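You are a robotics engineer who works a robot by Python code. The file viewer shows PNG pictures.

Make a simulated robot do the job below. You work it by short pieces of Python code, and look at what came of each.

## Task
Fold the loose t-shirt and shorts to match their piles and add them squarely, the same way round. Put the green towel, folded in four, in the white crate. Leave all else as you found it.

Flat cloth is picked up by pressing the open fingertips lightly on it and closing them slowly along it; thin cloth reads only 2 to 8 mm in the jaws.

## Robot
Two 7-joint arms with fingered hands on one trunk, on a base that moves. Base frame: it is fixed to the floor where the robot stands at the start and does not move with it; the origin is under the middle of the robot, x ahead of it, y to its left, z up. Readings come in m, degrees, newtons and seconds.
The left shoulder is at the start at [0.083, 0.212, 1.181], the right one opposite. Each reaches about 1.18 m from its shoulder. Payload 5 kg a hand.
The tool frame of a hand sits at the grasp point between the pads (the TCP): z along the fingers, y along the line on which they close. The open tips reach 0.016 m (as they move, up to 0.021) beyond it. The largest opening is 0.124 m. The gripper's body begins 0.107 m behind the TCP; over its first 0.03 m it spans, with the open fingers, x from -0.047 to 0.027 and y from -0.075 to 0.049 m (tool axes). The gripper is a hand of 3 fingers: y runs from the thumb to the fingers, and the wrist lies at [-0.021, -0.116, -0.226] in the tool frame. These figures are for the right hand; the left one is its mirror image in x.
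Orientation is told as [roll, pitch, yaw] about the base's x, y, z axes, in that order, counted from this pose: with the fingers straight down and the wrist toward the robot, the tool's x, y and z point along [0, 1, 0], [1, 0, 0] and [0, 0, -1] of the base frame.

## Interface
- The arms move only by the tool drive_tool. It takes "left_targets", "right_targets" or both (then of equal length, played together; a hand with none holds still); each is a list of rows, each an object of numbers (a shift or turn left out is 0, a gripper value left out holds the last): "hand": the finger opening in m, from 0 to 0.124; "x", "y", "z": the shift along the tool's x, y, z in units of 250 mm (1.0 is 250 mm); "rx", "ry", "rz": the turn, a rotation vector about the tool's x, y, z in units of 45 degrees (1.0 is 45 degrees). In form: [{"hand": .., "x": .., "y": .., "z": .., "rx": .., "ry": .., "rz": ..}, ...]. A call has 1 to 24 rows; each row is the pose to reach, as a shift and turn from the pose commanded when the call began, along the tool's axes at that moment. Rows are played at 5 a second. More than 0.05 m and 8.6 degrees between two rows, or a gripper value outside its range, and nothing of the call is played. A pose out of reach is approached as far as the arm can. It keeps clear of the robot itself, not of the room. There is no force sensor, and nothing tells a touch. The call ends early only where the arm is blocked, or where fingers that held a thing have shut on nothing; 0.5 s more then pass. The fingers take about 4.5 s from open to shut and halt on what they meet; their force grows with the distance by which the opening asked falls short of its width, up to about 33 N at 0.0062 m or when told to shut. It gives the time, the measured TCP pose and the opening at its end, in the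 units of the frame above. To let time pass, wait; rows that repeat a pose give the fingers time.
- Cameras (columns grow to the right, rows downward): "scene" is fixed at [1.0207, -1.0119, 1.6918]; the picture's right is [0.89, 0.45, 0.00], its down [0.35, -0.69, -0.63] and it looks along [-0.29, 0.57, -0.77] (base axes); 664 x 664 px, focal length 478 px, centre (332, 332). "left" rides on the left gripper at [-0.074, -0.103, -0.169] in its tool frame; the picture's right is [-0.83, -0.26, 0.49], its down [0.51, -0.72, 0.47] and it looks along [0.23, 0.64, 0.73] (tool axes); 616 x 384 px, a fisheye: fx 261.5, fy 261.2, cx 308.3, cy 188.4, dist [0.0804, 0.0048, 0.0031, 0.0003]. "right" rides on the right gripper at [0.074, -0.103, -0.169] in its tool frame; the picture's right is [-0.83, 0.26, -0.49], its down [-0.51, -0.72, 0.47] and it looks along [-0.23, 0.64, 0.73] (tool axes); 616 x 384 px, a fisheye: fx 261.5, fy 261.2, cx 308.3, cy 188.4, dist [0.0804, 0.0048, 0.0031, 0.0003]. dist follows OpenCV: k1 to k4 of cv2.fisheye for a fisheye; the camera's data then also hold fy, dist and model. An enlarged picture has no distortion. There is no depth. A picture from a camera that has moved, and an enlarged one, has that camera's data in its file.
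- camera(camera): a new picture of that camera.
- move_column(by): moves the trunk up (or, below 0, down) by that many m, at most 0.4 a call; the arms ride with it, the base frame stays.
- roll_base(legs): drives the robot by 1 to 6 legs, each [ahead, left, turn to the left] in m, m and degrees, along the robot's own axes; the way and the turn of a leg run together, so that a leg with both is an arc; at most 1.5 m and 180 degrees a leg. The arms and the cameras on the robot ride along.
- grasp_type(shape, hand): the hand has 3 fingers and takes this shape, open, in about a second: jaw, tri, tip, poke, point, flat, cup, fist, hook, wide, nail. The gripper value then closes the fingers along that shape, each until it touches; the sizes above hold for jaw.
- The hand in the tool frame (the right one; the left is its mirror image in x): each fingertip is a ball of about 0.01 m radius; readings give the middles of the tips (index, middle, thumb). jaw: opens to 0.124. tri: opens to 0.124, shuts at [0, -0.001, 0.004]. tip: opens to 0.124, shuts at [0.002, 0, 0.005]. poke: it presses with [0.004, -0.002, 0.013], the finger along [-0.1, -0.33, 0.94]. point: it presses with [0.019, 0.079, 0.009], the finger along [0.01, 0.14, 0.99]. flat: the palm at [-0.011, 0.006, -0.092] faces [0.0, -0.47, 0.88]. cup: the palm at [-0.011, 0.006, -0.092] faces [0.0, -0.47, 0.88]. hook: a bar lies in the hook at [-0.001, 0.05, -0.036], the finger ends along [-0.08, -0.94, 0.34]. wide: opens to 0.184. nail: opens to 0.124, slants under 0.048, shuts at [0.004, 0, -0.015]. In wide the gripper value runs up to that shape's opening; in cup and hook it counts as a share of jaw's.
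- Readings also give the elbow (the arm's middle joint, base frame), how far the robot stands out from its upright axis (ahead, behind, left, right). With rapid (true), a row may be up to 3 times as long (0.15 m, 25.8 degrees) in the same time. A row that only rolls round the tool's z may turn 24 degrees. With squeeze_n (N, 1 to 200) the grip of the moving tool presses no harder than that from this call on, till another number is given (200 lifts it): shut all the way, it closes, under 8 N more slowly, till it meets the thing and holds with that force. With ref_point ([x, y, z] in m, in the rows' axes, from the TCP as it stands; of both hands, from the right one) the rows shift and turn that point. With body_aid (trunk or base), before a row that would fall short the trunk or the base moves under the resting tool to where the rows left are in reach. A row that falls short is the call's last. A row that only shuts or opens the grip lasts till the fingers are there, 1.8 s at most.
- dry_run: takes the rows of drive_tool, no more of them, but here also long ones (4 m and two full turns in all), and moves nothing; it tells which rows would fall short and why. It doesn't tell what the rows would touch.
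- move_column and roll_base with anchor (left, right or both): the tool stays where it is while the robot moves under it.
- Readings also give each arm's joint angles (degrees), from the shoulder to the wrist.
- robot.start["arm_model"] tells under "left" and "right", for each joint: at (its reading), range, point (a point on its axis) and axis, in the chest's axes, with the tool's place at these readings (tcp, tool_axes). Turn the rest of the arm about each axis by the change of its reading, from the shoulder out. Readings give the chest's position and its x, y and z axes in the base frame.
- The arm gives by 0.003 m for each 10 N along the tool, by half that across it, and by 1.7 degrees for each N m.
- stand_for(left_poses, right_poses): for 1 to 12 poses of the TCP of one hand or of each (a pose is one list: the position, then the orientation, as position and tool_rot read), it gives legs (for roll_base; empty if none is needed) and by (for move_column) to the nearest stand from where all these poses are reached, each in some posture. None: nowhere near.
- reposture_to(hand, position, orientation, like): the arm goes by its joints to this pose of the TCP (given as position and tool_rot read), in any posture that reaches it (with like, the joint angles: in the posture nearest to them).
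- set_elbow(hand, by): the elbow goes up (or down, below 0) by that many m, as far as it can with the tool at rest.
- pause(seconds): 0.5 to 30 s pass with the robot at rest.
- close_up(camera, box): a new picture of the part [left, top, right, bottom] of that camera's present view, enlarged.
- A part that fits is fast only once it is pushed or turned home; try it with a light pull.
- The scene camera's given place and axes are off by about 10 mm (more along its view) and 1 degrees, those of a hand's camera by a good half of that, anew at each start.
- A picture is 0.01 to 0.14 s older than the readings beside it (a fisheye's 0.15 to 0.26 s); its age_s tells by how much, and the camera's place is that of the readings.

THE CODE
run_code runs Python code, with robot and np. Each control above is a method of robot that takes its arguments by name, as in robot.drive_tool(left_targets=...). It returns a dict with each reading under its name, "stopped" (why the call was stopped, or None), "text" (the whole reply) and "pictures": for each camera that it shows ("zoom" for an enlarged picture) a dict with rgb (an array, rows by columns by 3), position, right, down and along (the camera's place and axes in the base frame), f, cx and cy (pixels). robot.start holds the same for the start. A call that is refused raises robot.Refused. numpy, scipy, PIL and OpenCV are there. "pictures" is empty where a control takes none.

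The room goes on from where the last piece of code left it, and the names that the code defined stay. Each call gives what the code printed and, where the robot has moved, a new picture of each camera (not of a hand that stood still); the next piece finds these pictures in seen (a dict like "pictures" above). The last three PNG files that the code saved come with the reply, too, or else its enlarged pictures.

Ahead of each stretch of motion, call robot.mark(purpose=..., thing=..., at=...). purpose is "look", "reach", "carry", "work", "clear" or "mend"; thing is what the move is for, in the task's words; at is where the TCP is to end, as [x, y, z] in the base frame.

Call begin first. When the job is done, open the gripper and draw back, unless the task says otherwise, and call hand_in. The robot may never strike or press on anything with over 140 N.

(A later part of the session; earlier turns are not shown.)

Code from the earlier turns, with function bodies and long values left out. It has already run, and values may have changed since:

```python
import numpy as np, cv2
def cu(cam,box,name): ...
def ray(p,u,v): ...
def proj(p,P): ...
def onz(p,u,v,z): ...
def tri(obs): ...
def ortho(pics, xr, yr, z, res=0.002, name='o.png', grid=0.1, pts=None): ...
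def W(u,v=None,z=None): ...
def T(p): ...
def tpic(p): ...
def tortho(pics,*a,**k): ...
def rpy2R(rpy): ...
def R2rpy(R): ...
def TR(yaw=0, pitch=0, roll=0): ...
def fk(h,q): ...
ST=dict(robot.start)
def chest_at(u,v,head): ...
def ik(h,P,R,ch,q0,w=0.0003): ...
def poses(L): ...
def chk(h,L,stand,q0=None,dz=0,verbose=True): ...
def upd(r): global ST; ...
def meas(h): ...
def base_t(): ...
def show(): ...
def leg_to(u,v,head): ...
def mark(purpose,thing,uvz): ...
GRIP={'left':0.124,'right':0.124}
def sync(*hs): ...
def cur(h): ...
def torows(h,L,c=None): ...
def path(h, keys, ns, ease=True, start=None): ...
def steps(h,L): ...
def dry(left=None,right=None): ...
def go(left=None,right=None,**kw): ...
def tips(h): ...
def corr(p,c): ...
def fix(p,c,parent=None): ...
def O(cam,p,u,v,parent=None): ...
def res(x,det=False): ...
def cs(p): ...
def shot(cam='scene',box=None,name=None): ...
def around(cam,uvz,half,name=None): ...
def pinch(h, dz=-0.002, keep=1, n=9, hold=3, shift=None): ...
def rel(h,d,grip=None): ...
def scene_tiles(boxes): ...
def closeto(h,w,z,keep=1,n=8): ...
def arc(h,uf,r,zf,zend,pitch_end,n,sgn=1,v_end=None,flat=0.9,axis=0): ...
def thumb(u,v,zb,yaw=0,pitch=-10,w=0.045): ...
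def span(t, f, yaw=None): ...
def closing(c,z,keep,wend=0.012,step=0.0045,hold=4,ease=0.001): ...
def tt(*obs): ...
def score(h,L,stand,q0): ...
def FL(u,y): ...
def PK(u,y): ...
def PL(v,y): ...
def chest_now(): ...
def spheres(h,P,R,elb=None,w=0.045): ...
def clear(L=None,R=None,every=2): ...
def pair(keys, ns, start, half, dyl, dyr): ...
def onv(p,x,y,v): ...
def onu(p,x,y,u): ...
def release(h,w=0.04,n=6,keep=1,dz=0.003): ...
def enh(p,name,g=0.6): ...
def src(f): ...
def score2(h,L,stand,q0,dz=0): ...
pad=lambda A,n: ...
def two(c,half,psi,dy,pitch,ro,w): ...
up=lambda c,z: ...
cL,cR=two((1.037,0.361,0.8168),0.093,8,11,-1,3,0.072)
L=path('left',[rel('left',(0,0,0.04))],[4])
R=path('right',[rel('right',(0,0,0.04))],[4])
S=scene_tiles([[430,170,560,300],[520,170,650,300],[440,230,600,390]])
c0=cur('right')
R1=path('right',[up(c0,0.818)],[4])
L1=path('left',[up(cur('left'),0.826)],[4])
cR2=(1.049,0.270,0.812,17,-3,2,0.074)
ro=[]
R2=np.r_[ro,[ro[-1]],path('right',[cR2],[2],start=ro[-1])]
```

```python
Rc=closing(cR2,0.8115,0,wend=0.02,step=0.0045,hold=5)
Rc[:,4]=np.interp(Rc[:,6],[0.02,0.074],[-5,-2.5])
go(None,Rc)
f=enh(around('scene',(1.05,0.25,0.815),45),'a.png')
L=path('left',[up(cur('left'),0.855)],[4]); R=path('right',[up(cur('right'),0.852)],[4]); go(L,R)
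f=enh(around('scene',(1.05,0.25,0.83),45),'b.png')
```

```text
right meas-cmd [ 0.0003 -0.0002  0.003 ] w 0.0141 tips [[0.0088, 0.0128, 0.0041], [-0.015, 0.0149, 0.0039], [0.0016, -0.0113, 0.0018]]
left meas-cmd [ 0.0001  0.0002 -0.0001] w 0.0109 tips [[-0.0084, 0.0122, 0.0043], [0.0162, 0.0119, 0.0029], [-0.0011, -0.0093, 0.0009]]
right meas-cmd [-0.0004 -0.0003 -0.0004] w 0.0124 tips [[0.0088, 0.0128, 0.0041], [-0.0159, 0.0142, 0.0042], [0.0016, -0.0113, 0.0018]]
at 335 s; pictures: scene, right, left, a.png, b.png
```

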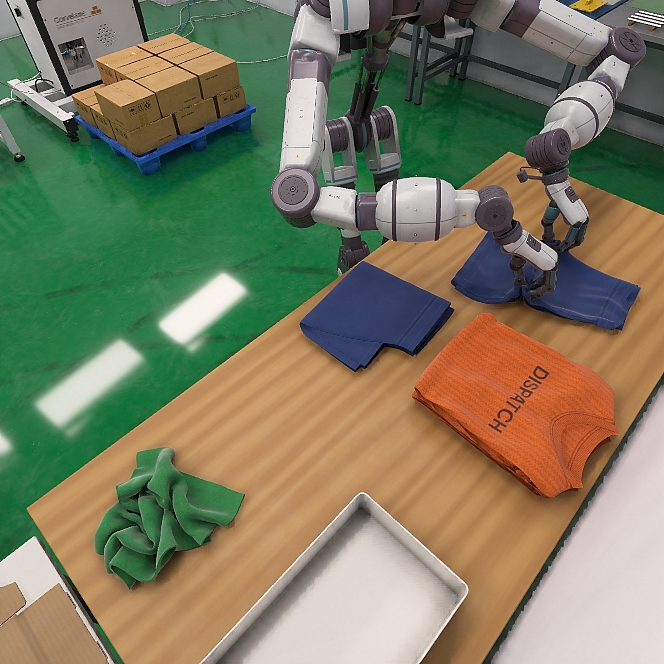

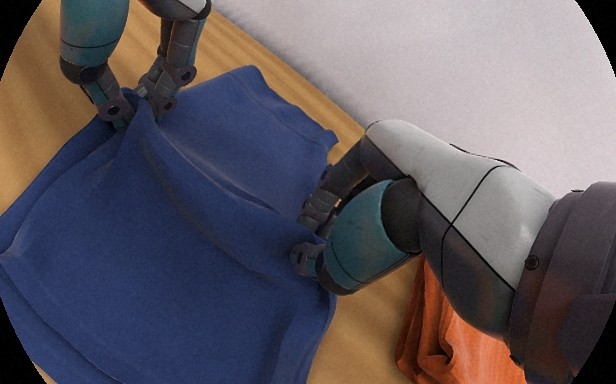

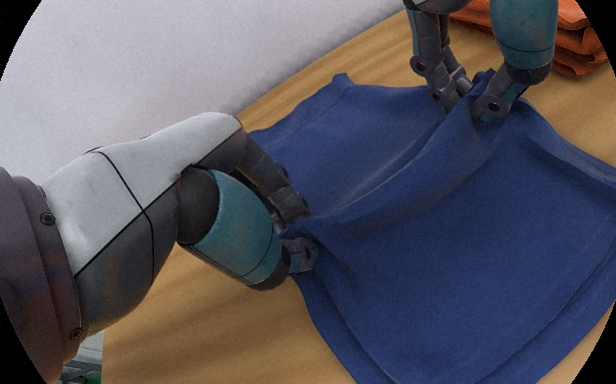

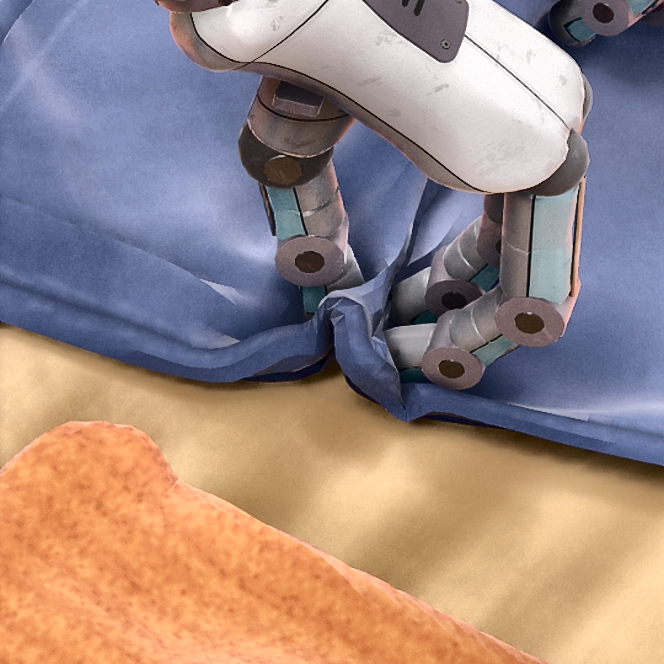

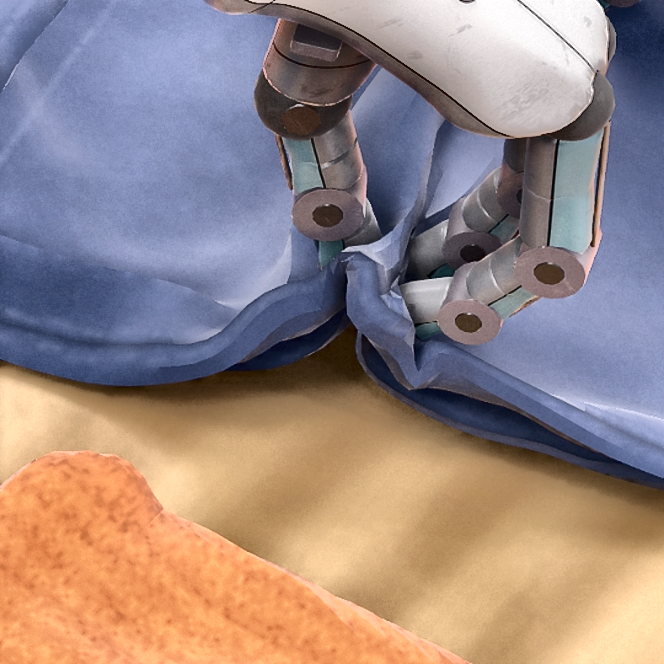

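```python
print(cur('left'),cur('right'))
mark('carry','shorts',(0.70,-0.055,0.85))
cl,cr=cur('left'),cur('right')
l1,r1=two((1.02,0.345,1.0),0.095,6,11,-4,3,0); l2,r2=two((1.0,0.30,1.14),0.095,-4,11,-6,3,0)
L=path('left',[l1,l2],[7,7]); R=path('right',[r1,r2],[7,7]); print(steps('left',L),steps('right',R)); clear(L,R)
go(L,R)
f=enh(around('scene',(1.0,0.3,1.0),110),'a.png')
ql=ST['left_joint angles']; qr=ST['right_joint angles']
K=[two((0.93,-0.025,1.12),0.095,8,11,-6,3,0),two((0.8,-0.04,0.97),0.095,8,11,-20,3,0),two((0.70,-0.055,0.852),0.095,8,11,-40,3,0),two((0.62,-0.065,0.87),0.095,8,11,-40,3,0)]
for stand in [(0.2,-0.1,6),(0.1,-0.12,6),(0.05,-0.12,6),(0.1,-0.05,0),(0.1,0.05,-10)]:
    print(stand,score2('left',[k[0] for k in K],stand,ql),score2('right',[k[1] for k in K],stand,qr))
```

```text
[ 1.0241  0.4531  0.855  -3.     -1.     -3.      0.    ] [ 1.049  0.27   0.852 17.    -5.     2.     0.   ]
(np.float64(0.02788707272096978), np.float64(2.0404715013397965)) (np.float64(0.028758878046304795), np.float64(2.1704233317839234))
gap (np.float64(0.05), 0, 8, 8) max u (np.float64(1.125), 'right', 0, 2) lowest body (np.float64(0.893), 'right', 0, 4)
left meas-cmd [-0.     -0.0001 -0.0004] w 0.0107 tips [[-0.0084, 0.0122, 0.0043], [0.0161, 0.0107, 0.0031], [-0.0011, -0.0093, 0.0009]]
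right meas-cmd [ 0.0003 -0.0001 -0.0002] w 0.0099 tips [[0.0088, 0.0128, 0.0041], [-0.0159, 0.0142, 0.0042], [0.0009, -0.0104, 0.002]]
(0.2, -0.1, 6) (0.0, 2, 116, 141) (0.0, 2, 114, 141)
(0.1, -0.12, 6) (0.0, 8, 99, 135) (0.0, 9, 97, 134)
(0.05, -0.12, 6) (0.0, 13, 90, 130) (0.0, 14, 88, 129)
(0.1, -0.05, 0) (0.0, 8, 103, 135) (0.0, 10, 95, 133)
(0.1, 0.05, -10) (0.0, 9, 106, 134) (0.0, 15, 89, 128)
at 339 s; pictures: scene, right, left, a.png
```

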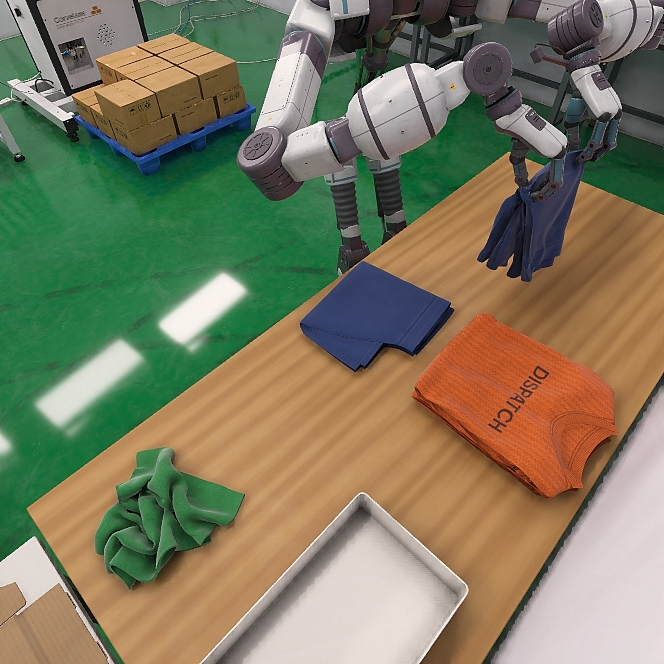

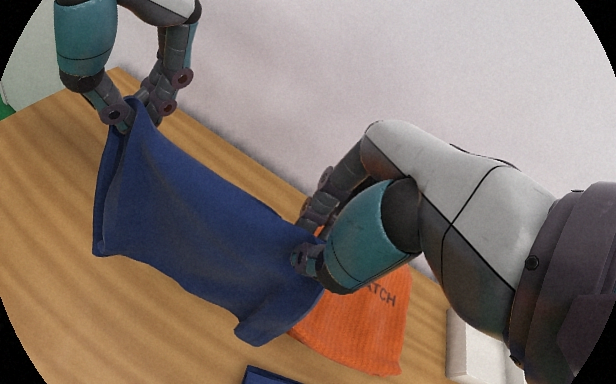

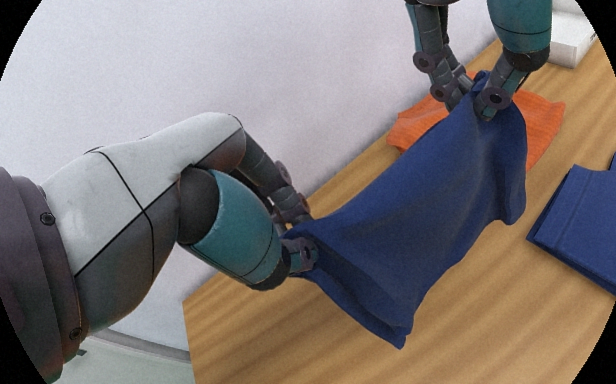

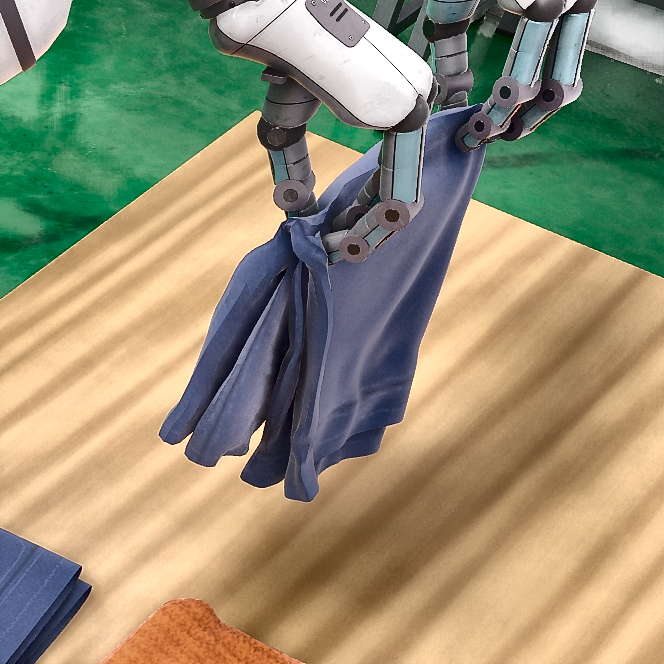

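```python
K=[two((1.0,-0.013,1.12),0.095,7.5,11,-10,3,0),two((0.91,-0.025,0.995),0.095,7.5,11,-20,3,0),two((0.8,-0.04,0.95),0.095,7.5,11,-30,3,0),two((0.705,-0.052,0.852),0.095,7.5,11,-40,3,0),two((0.64,-0.06,0.87),0.095,7.5,11,-40,3,0)]
stand=(0.13,0.0,-6)
print(stand,score2('left',[k[0] for k in K],stand,ql),score2('right',[k[1] for k in K],stand,qr))
upd(robot.roll_base(legs=[leg_to(*stand)])); sync(); show()
f=enh(around('scene',(0.82,-0.04,1.0),120),'a.png')
```

```text
(0.13, 0.0, -6) (0.0, 7, 102, 136) (0.0, 12, 87, 131)
left uvz [0.7876 0.0572 1.1406] yaw,pitch,roll [-0.7 -5.9 -3.1] w 0.0107 q [100  51 -73 129  49 -91  78] elb [0.56 0.52 1.26]
right uvz [ 0.8214 -0.1296  1.1399] yaw,pitch,roll [21.3 -6.   3. ] w 0.0067 q [ 84  40 -52 116  56 -80  36] elb [ 0.48 -0.54  1.16]
base [ 0.1265  0.0029 -6.1   ] chest [ 0.161  -0.0055  1.3153] t 346.4
at 347 s; pictures: scene, right, left, a.png
```

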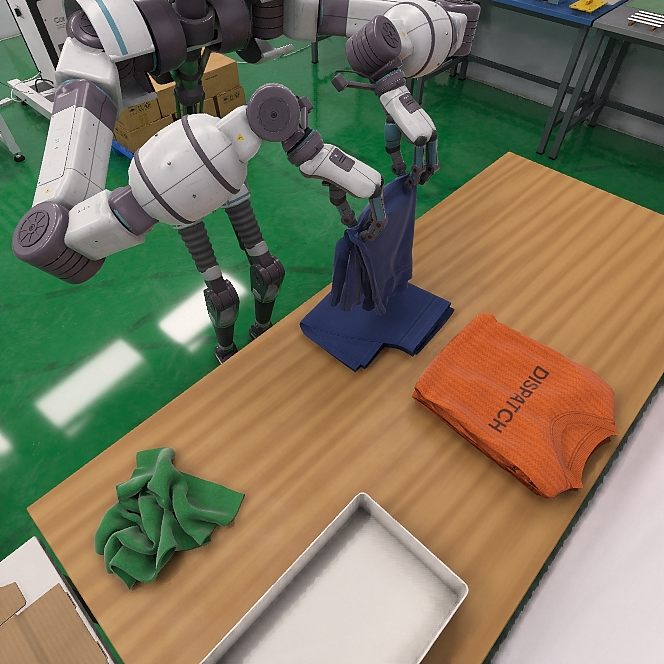

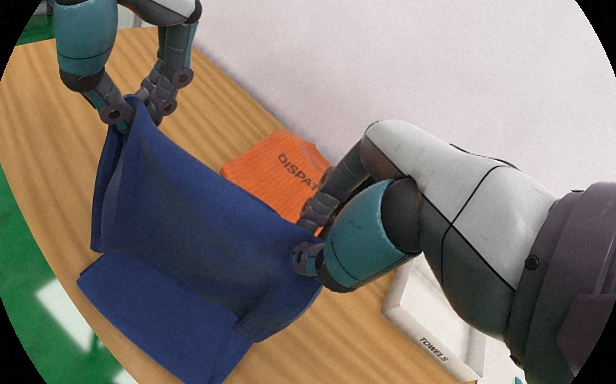

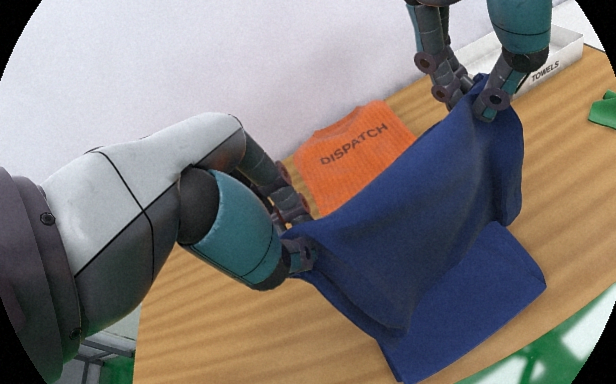

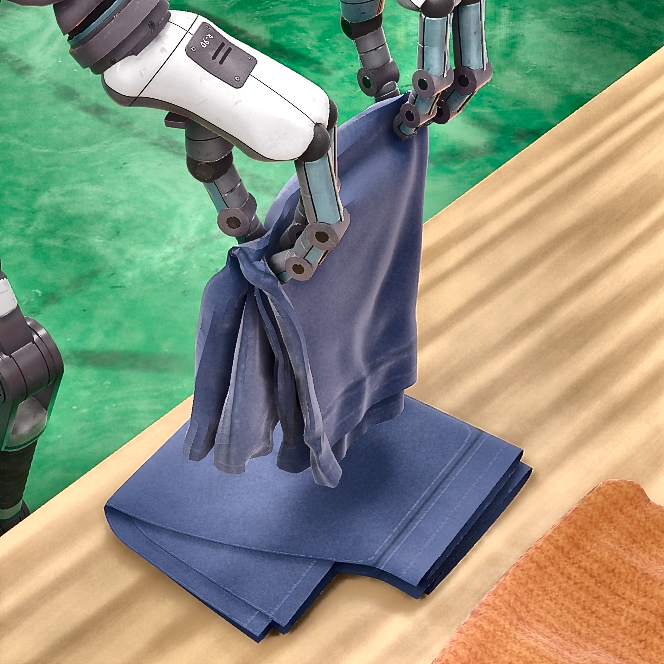

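```python
def lay(u,z,pit,dv=0,psi=7.5,half=0.095): return two((u,-0.052+dv+0.132*(u-0.708),z),half,psi,11,pit,3,0)
K=[lay(1.02,1.125,-8),lay(0.985,1.06,-14),lay(0.93,1.0,-20),lay(0.83,0.962,-28)]
L=path('left',[k[0] for k in K],[8,4,4,5]); R=path('right',[k[1] for k in K],[8,4,4,5]); print(steps('left',L),steps('right',R)); clear(L,R)
go(L,R)
f=enh(around('scene',(0.88,-0.04,0.88),100),'a.png')
b=enh(shot('left',[240,124,616,384]),'b.png'); c=enh(shot('right',[0,124,376,384]),'c.png')
```

```text
(np.float64(0.04073792220567073), np.float64(2.1077231503580025)) (np.float64(0.03905378816905702), np.float64(2.1077231503579887))
gap (np.float64(0.064), 0, 8, 8) max u (np.float64(1.103), 'right', 8, 2) lowest body (np.float64(0.949), 'right', 20, 14)
left meas-cmd [ 0.0014  0.0015 -0.0001] w 0.0107 tips [[-0.0084, 0.0122, 0.0043], [0.0161, 0.0107, 0.0031], [-0.0011, -0.0093, 0.0009]]
right meas-cmd [0.0007 0.0013 0.    ] w 0.0069 tips [[0.0073, 0.0126, 0.0059], [-0.0155, 0.0134, 0.0054], [0.0026, -0.0114, 0.0029]]
at 353 s; pictures: scene, right, left, a.png, b.png, c.png
```

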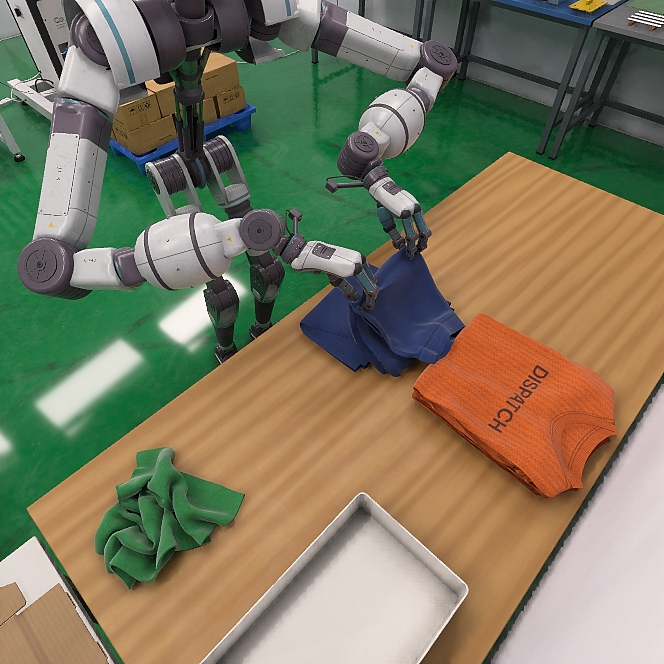

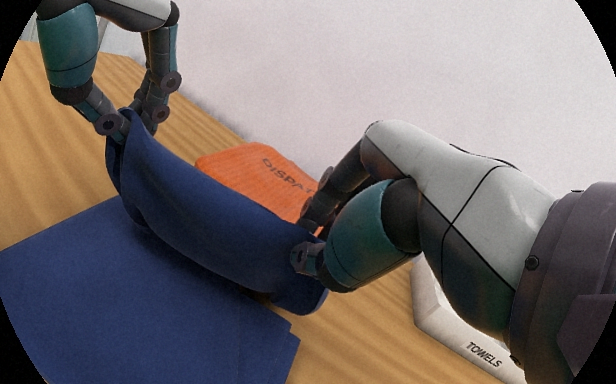

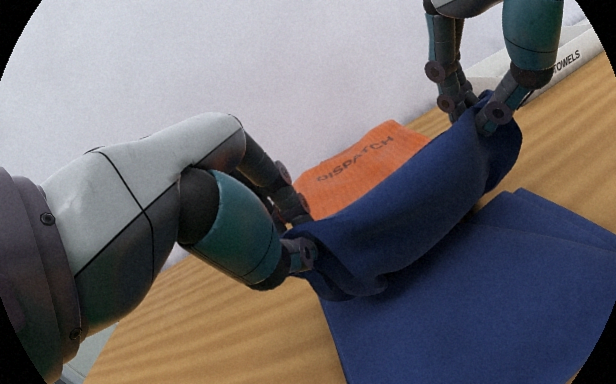

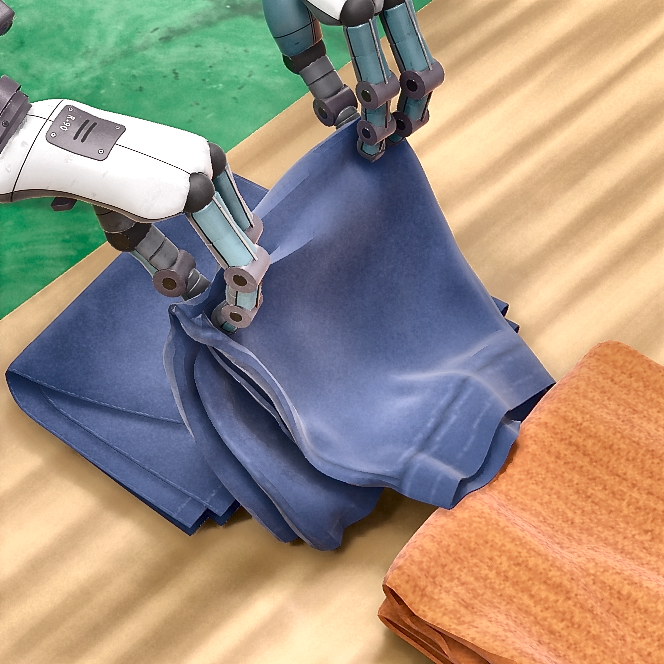

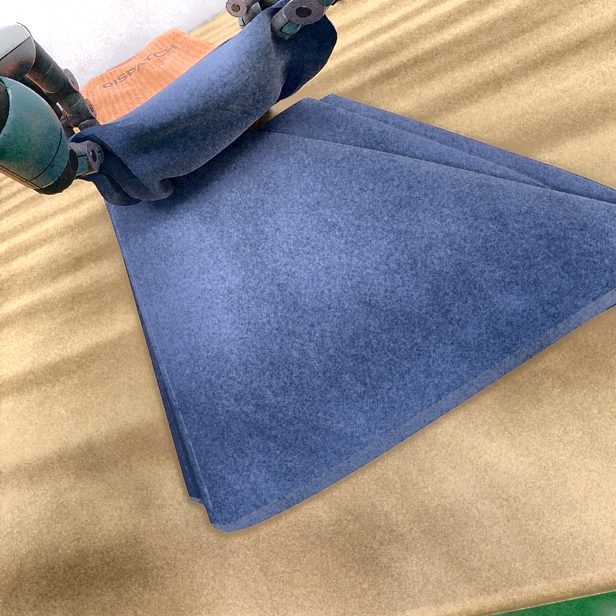

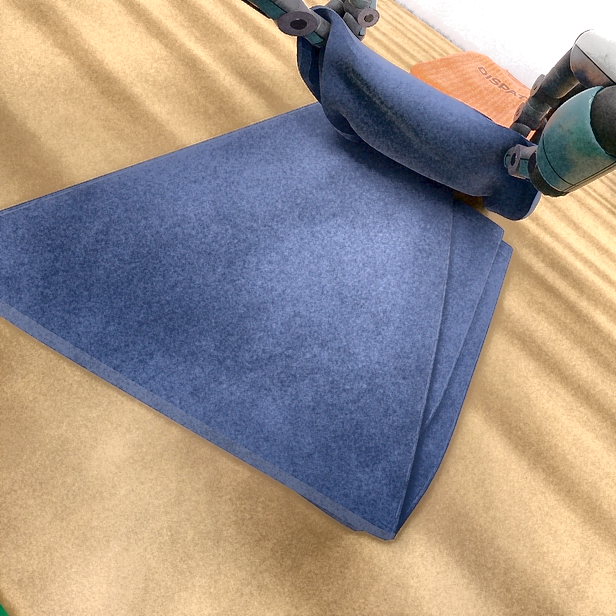

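```python
for z in (0.825,0.84,0.855): print(z,T(onz(f,556,382,z)).round(3),T(onz(f,447,507,z)).round(3),'hem',T(onz(f,285,543,z-0.02)).round(3),T(onz(f,335,550,z-0.02)).round(3))
print(T(onz(b,212,528,0.826)).round(3),T(onz(c,393,538,0.826)).round(3))
pl=shot('left'); pr=shot('right')
tortho([pl,pr],(0.62,1.05),(-0.28,0.2),0.826,0.0006,'a.png',grid=0.05)
```

```text
0.825 [1.    0.079 0.825] [ 1.008 -0.067  0.825] hem [ 0.939 -0.154  0.805] [ 0.968 -0.135  0.805]
0.84 [1.004 0.066 0.84 ] [ 1.013 -0.078  0.84 ] hem [ 0.945 -0.163  0.82 ] [ 0.973 -0.144  0.82 ]
0.855 [1.009 0.053 0.855] [ 1.017 -0.088  0.855] hem [ 0.951 -0.172  0.835] [ 0.978 -0.154  0.835]
[0.669 0.077 0.826] [ 0.704 -0.189  0.826]
at 353 s; pictures: a.png
```

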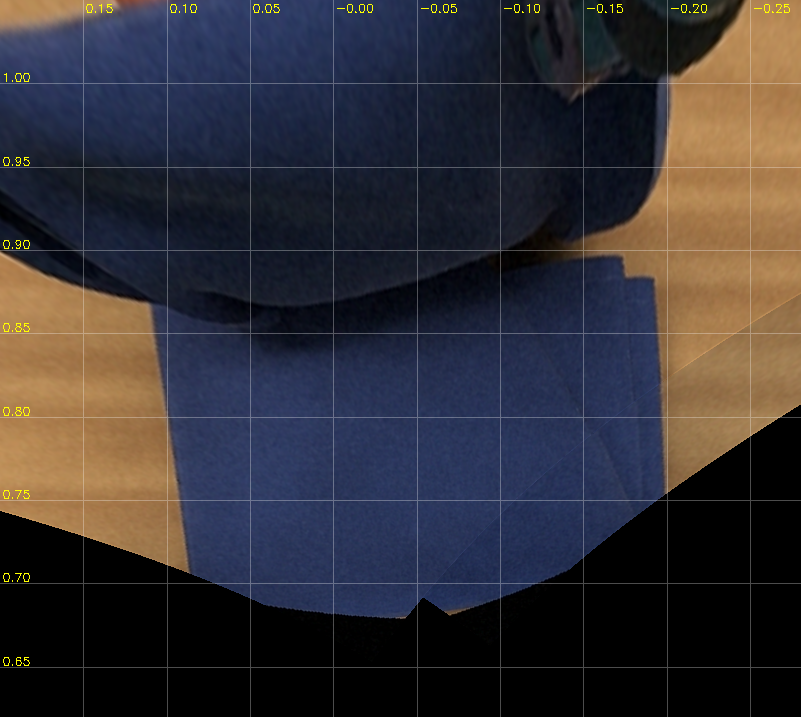

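```python
K=[lay(0.765,0.925,-34,dv=0.025),lay(0.722,0.885,-38,dv=0.018),lay(0.706,0.856,-40,dv=0.002)]
L=path('left',[k[0] for k in K],[5,4,4]); R=path('right',[k[1] for k in K],[5,4,4]); print(steps('left',L),steps('right',R)); clear(L,R)
go(L,R)
f=enh(around('scene',(0.82,-0.04,0.84),90),'a.png')
P_=scene_tiles([[290,240,480,430]])
tortho(P_,(0.62,1.05),(-0.28,0.2),0.838,0.0006,'b.png',grid=0.05)
c=enh(shot('right',[0,24,400,384]),'c.png')
```

```text
(np.float64(0.02011935676243907), np.float64(1.5749798657718077)) (np.float64(0.02011935676243908), np.float64(1.5749798657718141))
gap (np.float64(0.084), 0, 8, 8) max u (np.float64(0.897), 'right', 0, 2) lowest body (np.float64(0.847), 'left', 12, 4)
left meas-cmd [ 0.0008  0.0019 -0.0006] w 0.0107 tips [[-0.0084, 0.0122, 0.0043], [0.0161, 0.0107, 0.0031], [-0.0011, -0.0093, 0.0009]]
right meas-cmd [ 0.0011  0.0019 -0.0003] w 0.0069 tips [[0.0073, 0.0126, 0.0059], [-0.0155, 0.0134, 0.0054], [0.0021, -0.0093, 0.0018]]
at 356 s; pictures: scene, right, left, a.png, b.png, c.png
```

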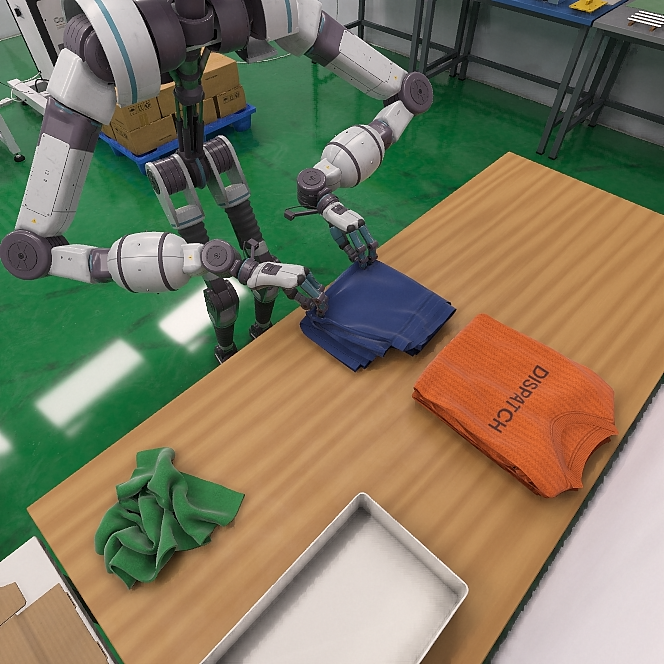

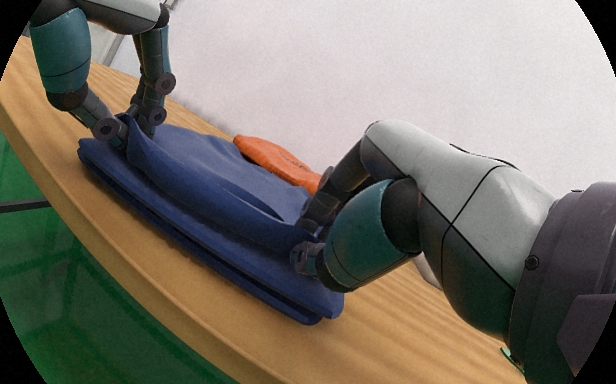

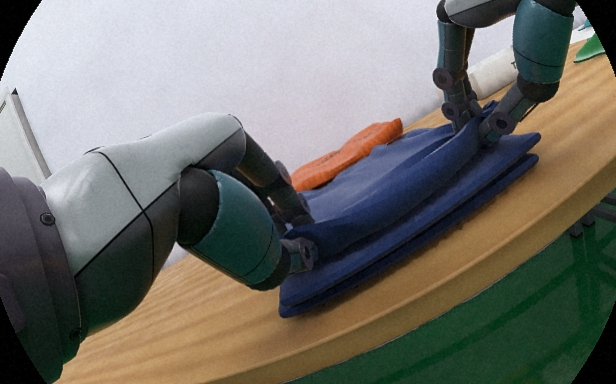

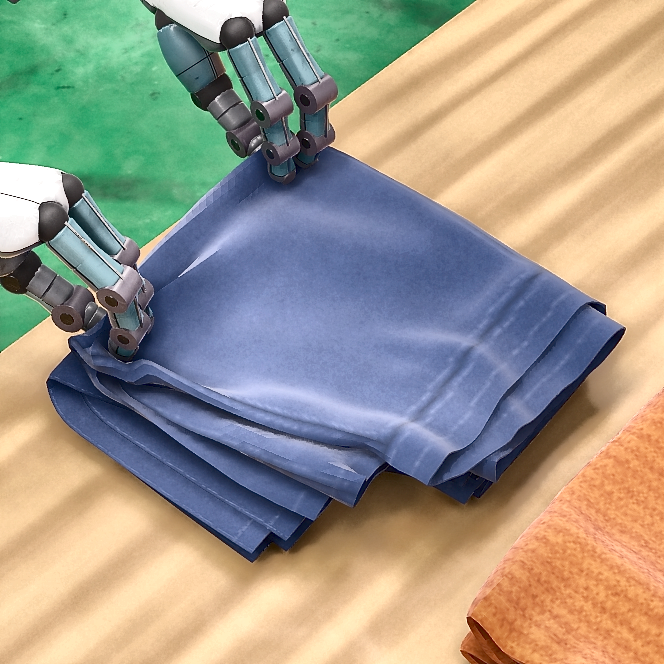

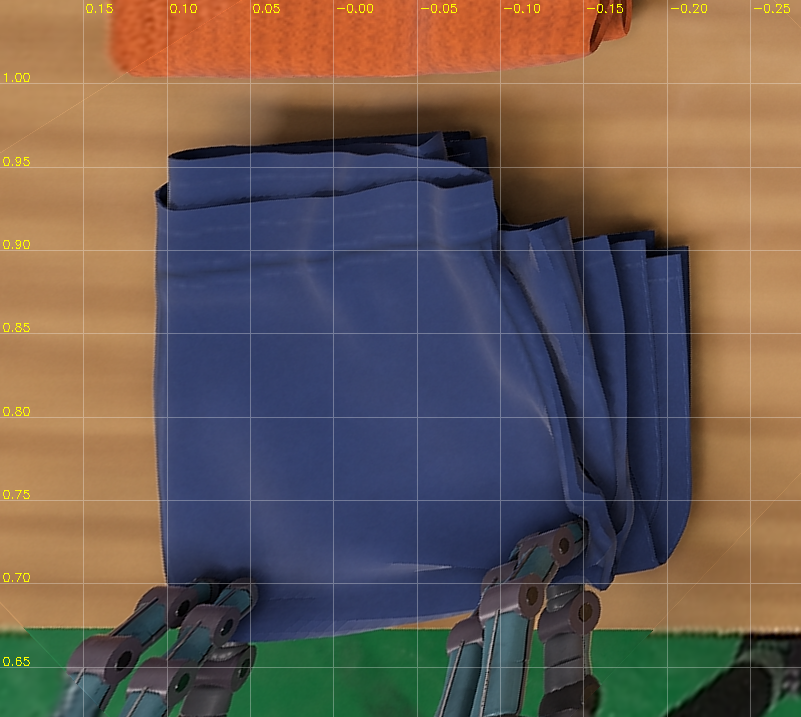

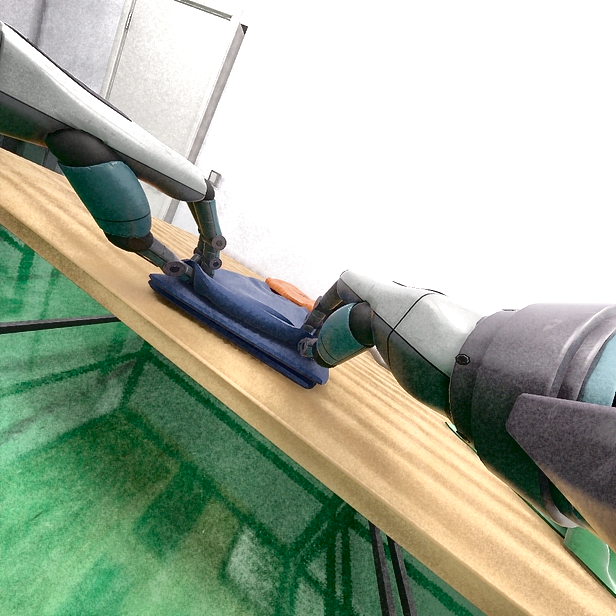

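```python
L0=path('left',[rel('left',(-0.004,-0.003,-0.003))],[2]); R0_=path('right',[rel('right',(-0.003,-0.005,-0.003))],[2]); go(L0,R0_)
mark('clear','shorts',(0.66,-0.06,0.96))
Lr=release('left',w=0.04,n=5,keep=1,dz=0.001); Rr=release('right',w=0.04,n=5,keep=1,dz=0.001)
def off(q,d): q=np.array(q,float).copy(); q[:len(d)]+=d; return q
L2=path('left',[off(Lr[-1],(-0.045,0,0.006)),off(Lr[-1],(-0.065,0.04,0.10,0,15))],[4,6],start=Lr[-1])
R2=path('right',[off(Rr[-1],(-0.043,-0.012,0.006)),off(Rr[-1],(-0.07,-0.07,0.10,-10,15))],[4,6],start=Rr[-1])
L=np.r_[Lr,L2]; R=np.r_[Rr,R2]; clear(L,R); go(L,R)
f=enh(around('scene',(0.82,-0.04,0.84),90),'a.png')
P_=scene_tiles([[290,240,480,430]])
tortho(P_,(0.62,1.05),(-0.28,0.2),0.838,0.0006,'b.png',grid=0.05)
c=enh(around('right',(0.78,-0.04,0.83),130),'c.png')
```

```text
left meas-cmd [ 0.0002  0.0017 -0.0002] w 0.0109 tips [[-0.0084, 0.0122, 0.0043], [0.0159, 0.012, 0.003], [-0.0011, -0.0093, 0.0009]]
right meas-cmd [ 0.0007  0.0019 -0.0001] w 0.0069 tips [[0.0073, 0.0126, 0.0059], [-0.0155, 0.0134, 0.0054], [0.0023, -0.0109, 0.0021]]
gap (np.float64(0.088), 4, 8, 8) max u (np.float64(0.775), 'right', 4, 2) lowest body (np.float64(0.848), 'left', 0, 4)
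time_s: 360.4
left_position: [0.6332, -0.1248, 0.9215]
left_tool_rot: [-2.8, -31.8, -20.5]
left_gripper_width: 0.0391
left_shape: jaw
left_fingertips: [[-0.0091, 0.0287, 0.0051], [0.0163, 0.0298, 0.0057], [0.0013, -0.0311, 0.004]]
left_joint angles: [61.7, 54.8, -89.1, 143.8, -26.6, -88.8, 92.6]
left_elbow: [0.5831, 0.4001, 1.0812]
left hand out of reach, approached as far as the arm can: row 13 (row 13: joint 4 at its end (1 is at the shoulder); short by 0.02 m and 3.0 degrees)
right_position: [0.5743, -0.3836, 0.9401]
right_tool_rot: [2.9, -29.0, -5.7]
right_gripper_width: 0.0386
right_shape: jaw
right_fingertips: [[0.0095, 0.029, 0.0045], [-0.0161, 0.0295, 0.0054], [-0.0003, -0.0318, 0.0039]]
right_joint angles: [26.7, 57.1, -36.4, 139.9, -0.6, -50.7, 57.4]
right_elbow: [-0.007, -0.6359, 1.0361]
left joints allow a turn about the tool's z of: [0.0, -120.0]
right joints allow a turn about the tool's z of: [120.0, -290.0]
trunk travel left (down, up): [-0.496, 0.067]
robot x, y, heading: [0.122, -0.0337, -22.9]
stands out: [0.61, 0.26, 0.66, 0.69]
chest position: [0.1534, -0.0505, 1.3155]
chest axes: [[0.8653, -0.3644, -0.3443], [0.3881, 0.9216, 0.0001], [0.3173, -0.1337, 0.9388]]
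at 360 s; pictures: scene, right, left, a.png, b.png, c.png
```

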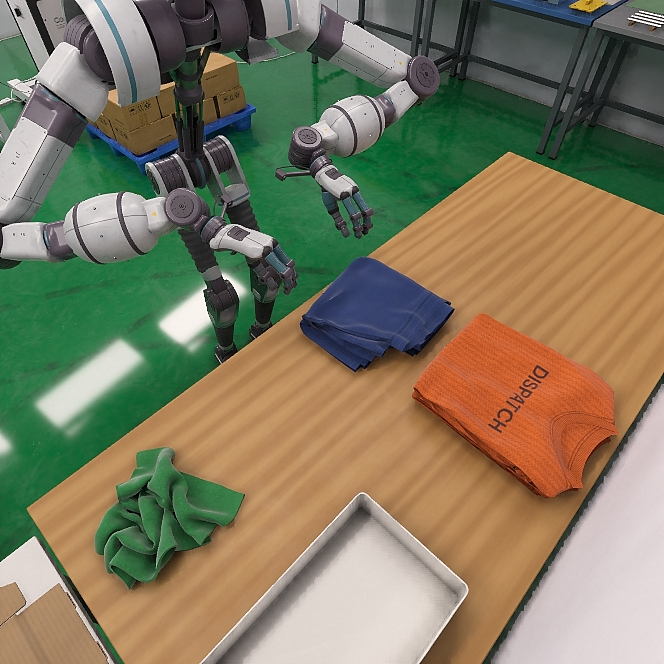

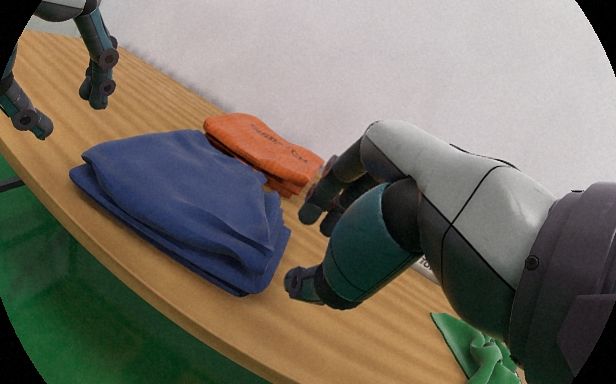

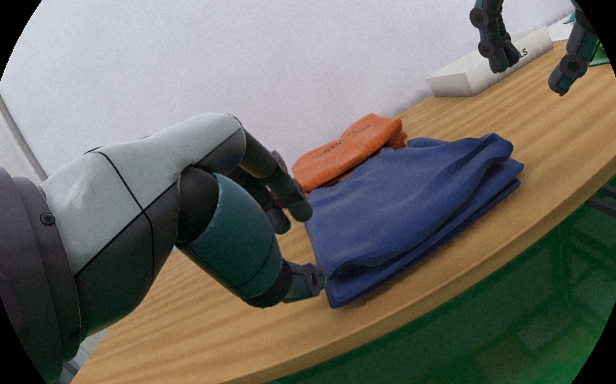

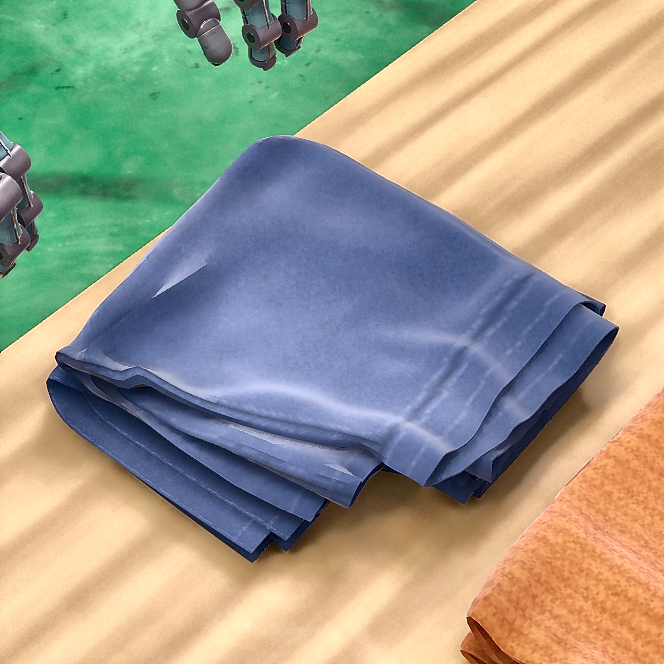

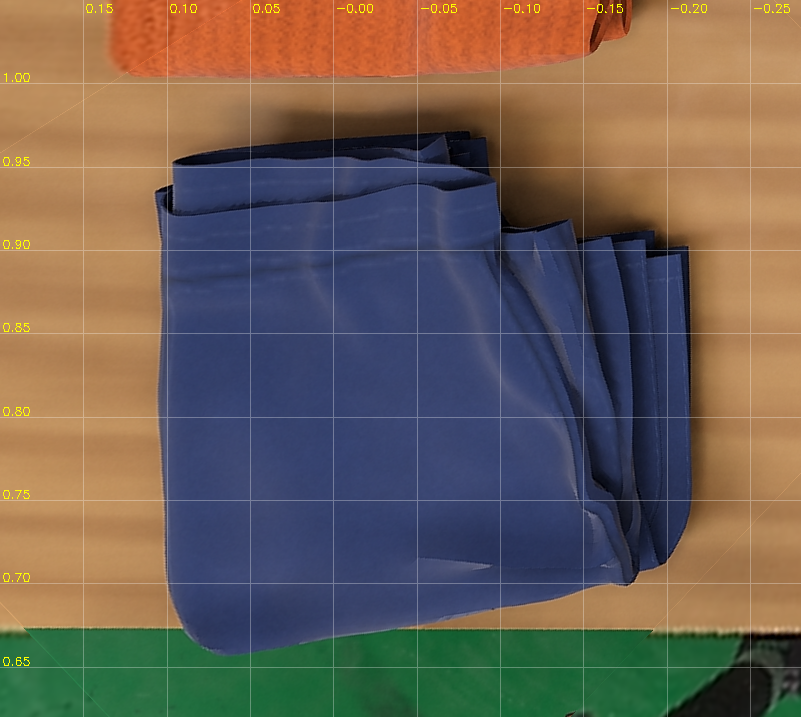

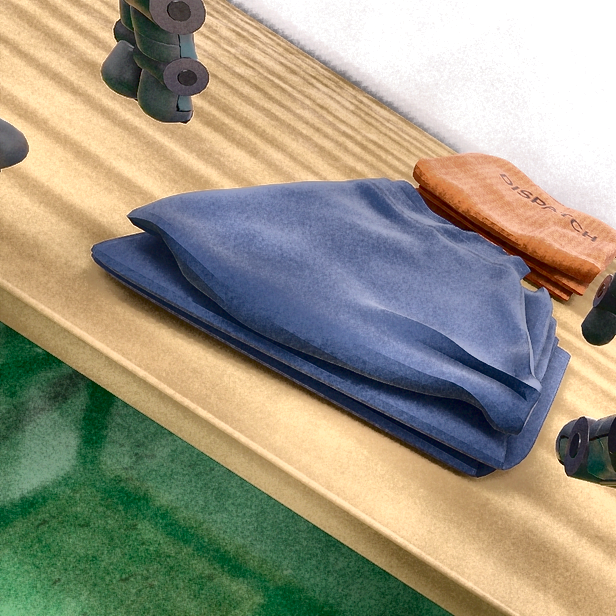

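```python
t1=shot('scene',[85,435,255,605],'a.png')
TT=scene_tiles([[85,435,175,525],[160,445,250,535],[85,510,175,600],[150,500,240,590]])
tortho(TT,(0.62,1.02),(-0.88,-0.48),0.81,0.0005,'b.png',grid=0.05)
S_=[shot('scene')]
tortho(S_,(0.60,1.42),(-0.95,0.25),0.803,0.0014,'c.png',grid=0.1)
```

```text
at 360 s; pictures: a.png, b.png, c.png
```

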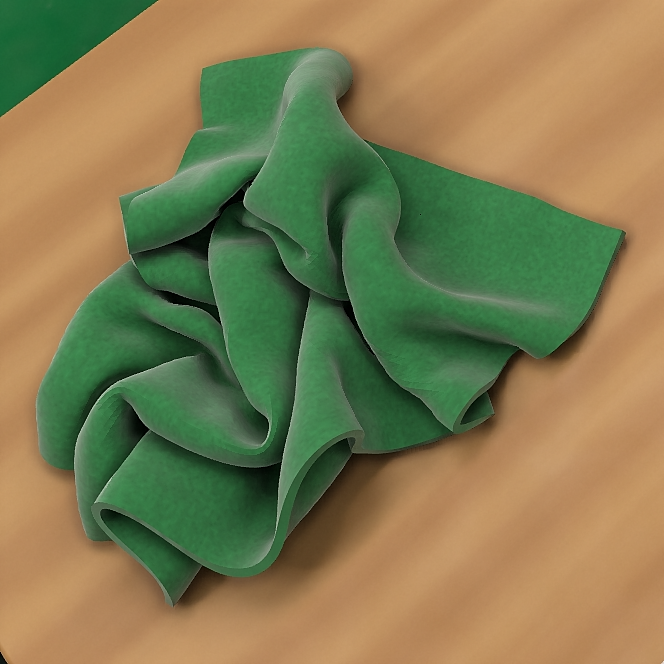

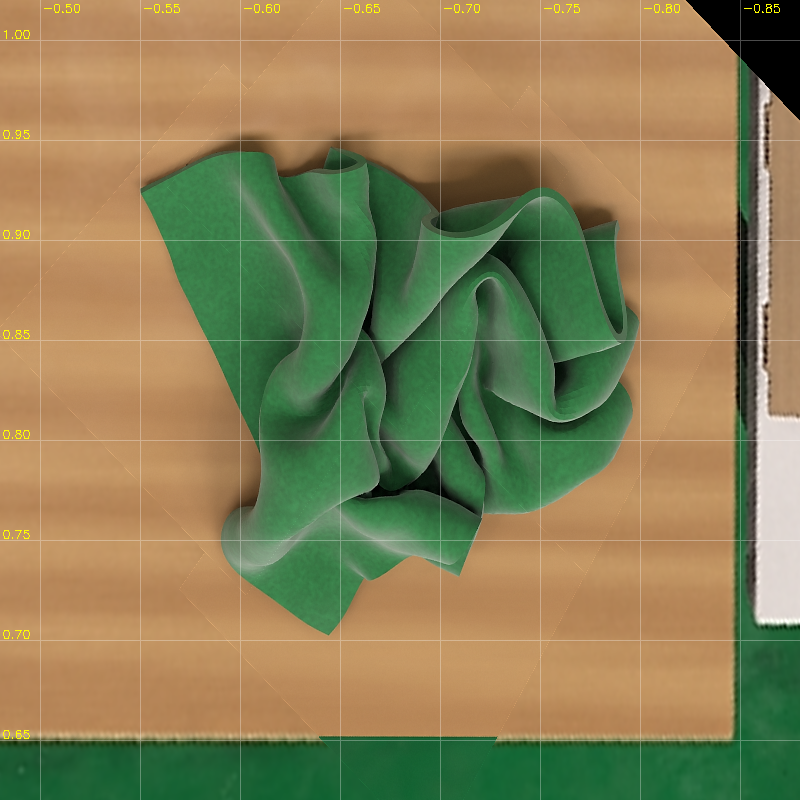

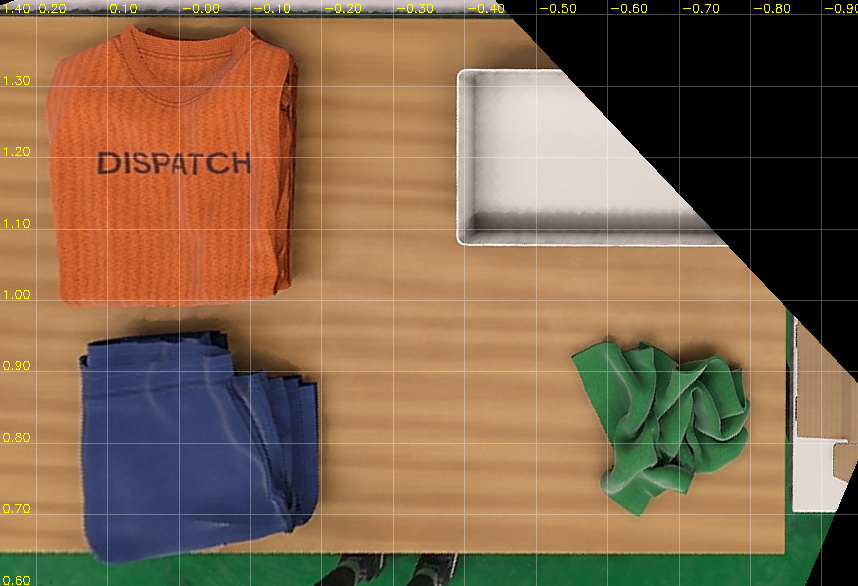

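```python
GRIP['left']=GRIP['right']=0.04
mark('work','shorts',(0.725,-0.045,0.852))
pl_=(0.712,0.045,0.8525,-6,-4,0,0.035); pr_=(0.738,-0.14,0.8535,16,-4,0,0.035)
L=path('left',[(0.705,0.047,0.905,-6,-10,0,0.035),pl_,pl_,(0.74,0.06,0.97,-20,-4,0,0.045)],[5,5,1,7])
R=path('right',[(0.725,-0.145,0.905,16,-10,0,0.035),pr_,pr_,(0.74,-0.19,0.97,0,-4,0,0.045)],[5,5,1,7])
print(steps('left',L),steps('right',R)); clear(L,R); go(L,R)
f=enh(around('scene',(0.82,-0.04,0.84),90),'a.png')
ql=ST['left_joint angles']; qr=ST['right_joint angles']
v0=-0.54
LK=[(0.9,-0.56,0.87,-66,0,0),(0.9,-0.56,0.815,-66,0,0),(0.8,-0.45,1.05,-35,-5,0),(0.6,v0+0.16,1.3,-10,-25,0),(1.08,v0+0.16,1.13,-10,0,0),(0.9,v0+0.16,1.0,-10,-15,0),(0.705,v0+0.16,0.825,-10,-35,0)]
RK=[(0.72,-0.64,0.87,-41,0,0),(0.72,-0.64,0.815,-41,0,0),(0.68,-0.68,1.05,-15,-5,0),(0.6,v0-0.16,1.3,5,-25,0),(1.08,v0-0.16,1.13,5,0,0),(0.9,v0-0.16,1.0,5,-15,0),(0.705,v0-0.16,0.825,5,-35,0)]
for stand in [(0.12,-0.35,-20),(0.12,-0.5,-10),(0.1,-0.45,-15),(0.05,-0.45,-10),(0.05,-0.5,0),(0.15,-0.5,-15)]:
    print(stand,score2('left',LK,stand,ql),score2('right',RK,stand,qr))
```

```text
(np.float64(0.025904978266824877), np.float64(6.061292837696464)) (np.float64(0.026984918807707866), np.float64(5.372099076411026))
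gap (np.float64(0.042), 8, 8, 8) max u (np.float64(0.818), 'right', 17, 2) lowest body (np.float64(0.889), 'left', 10, 4)
left meas-cmd [0.     0.0005 0.    ] w 0.0439 tips [[-0.0089, 0.0322, 0.0044], [0.0158, 0.0319, 0.0048], [0.0003, -0.0331, 0.0034]]
right meas-cmd [ 0.0004 -0.0004 -0.0004] w 0.0443 tips [[0.0092, 0.0318, 0.0047], [-0.0164, 0.0319, 0.005], [-0.0012, -0.0326, 0.004]]
(0.12, -0.35, -20) (0.039, 2, 81, 141) (0.001, 3, 43, 140)
(0.12, -0.5, -10) (0.047, 2, 78, 141) (0.026, 2, 60, 141)
(0.1, -0.45, -15) (0.044, 2, 76, 141) (0.01, 2, 47, 141)
(0.05, -0.45, -10) (0.023, 2, 59, 141) (0.001, 2, 34, 141)
(0.05, -0.5, 0) (0.013, 2, 49, 141) (0.015, 2, 50, 141)
(0.15, -0.5, -15) (0.062, 2, 87, 141) (0.03, 2, 64, 141)
at 364 s; pictures: scene, right, left, a.png
```

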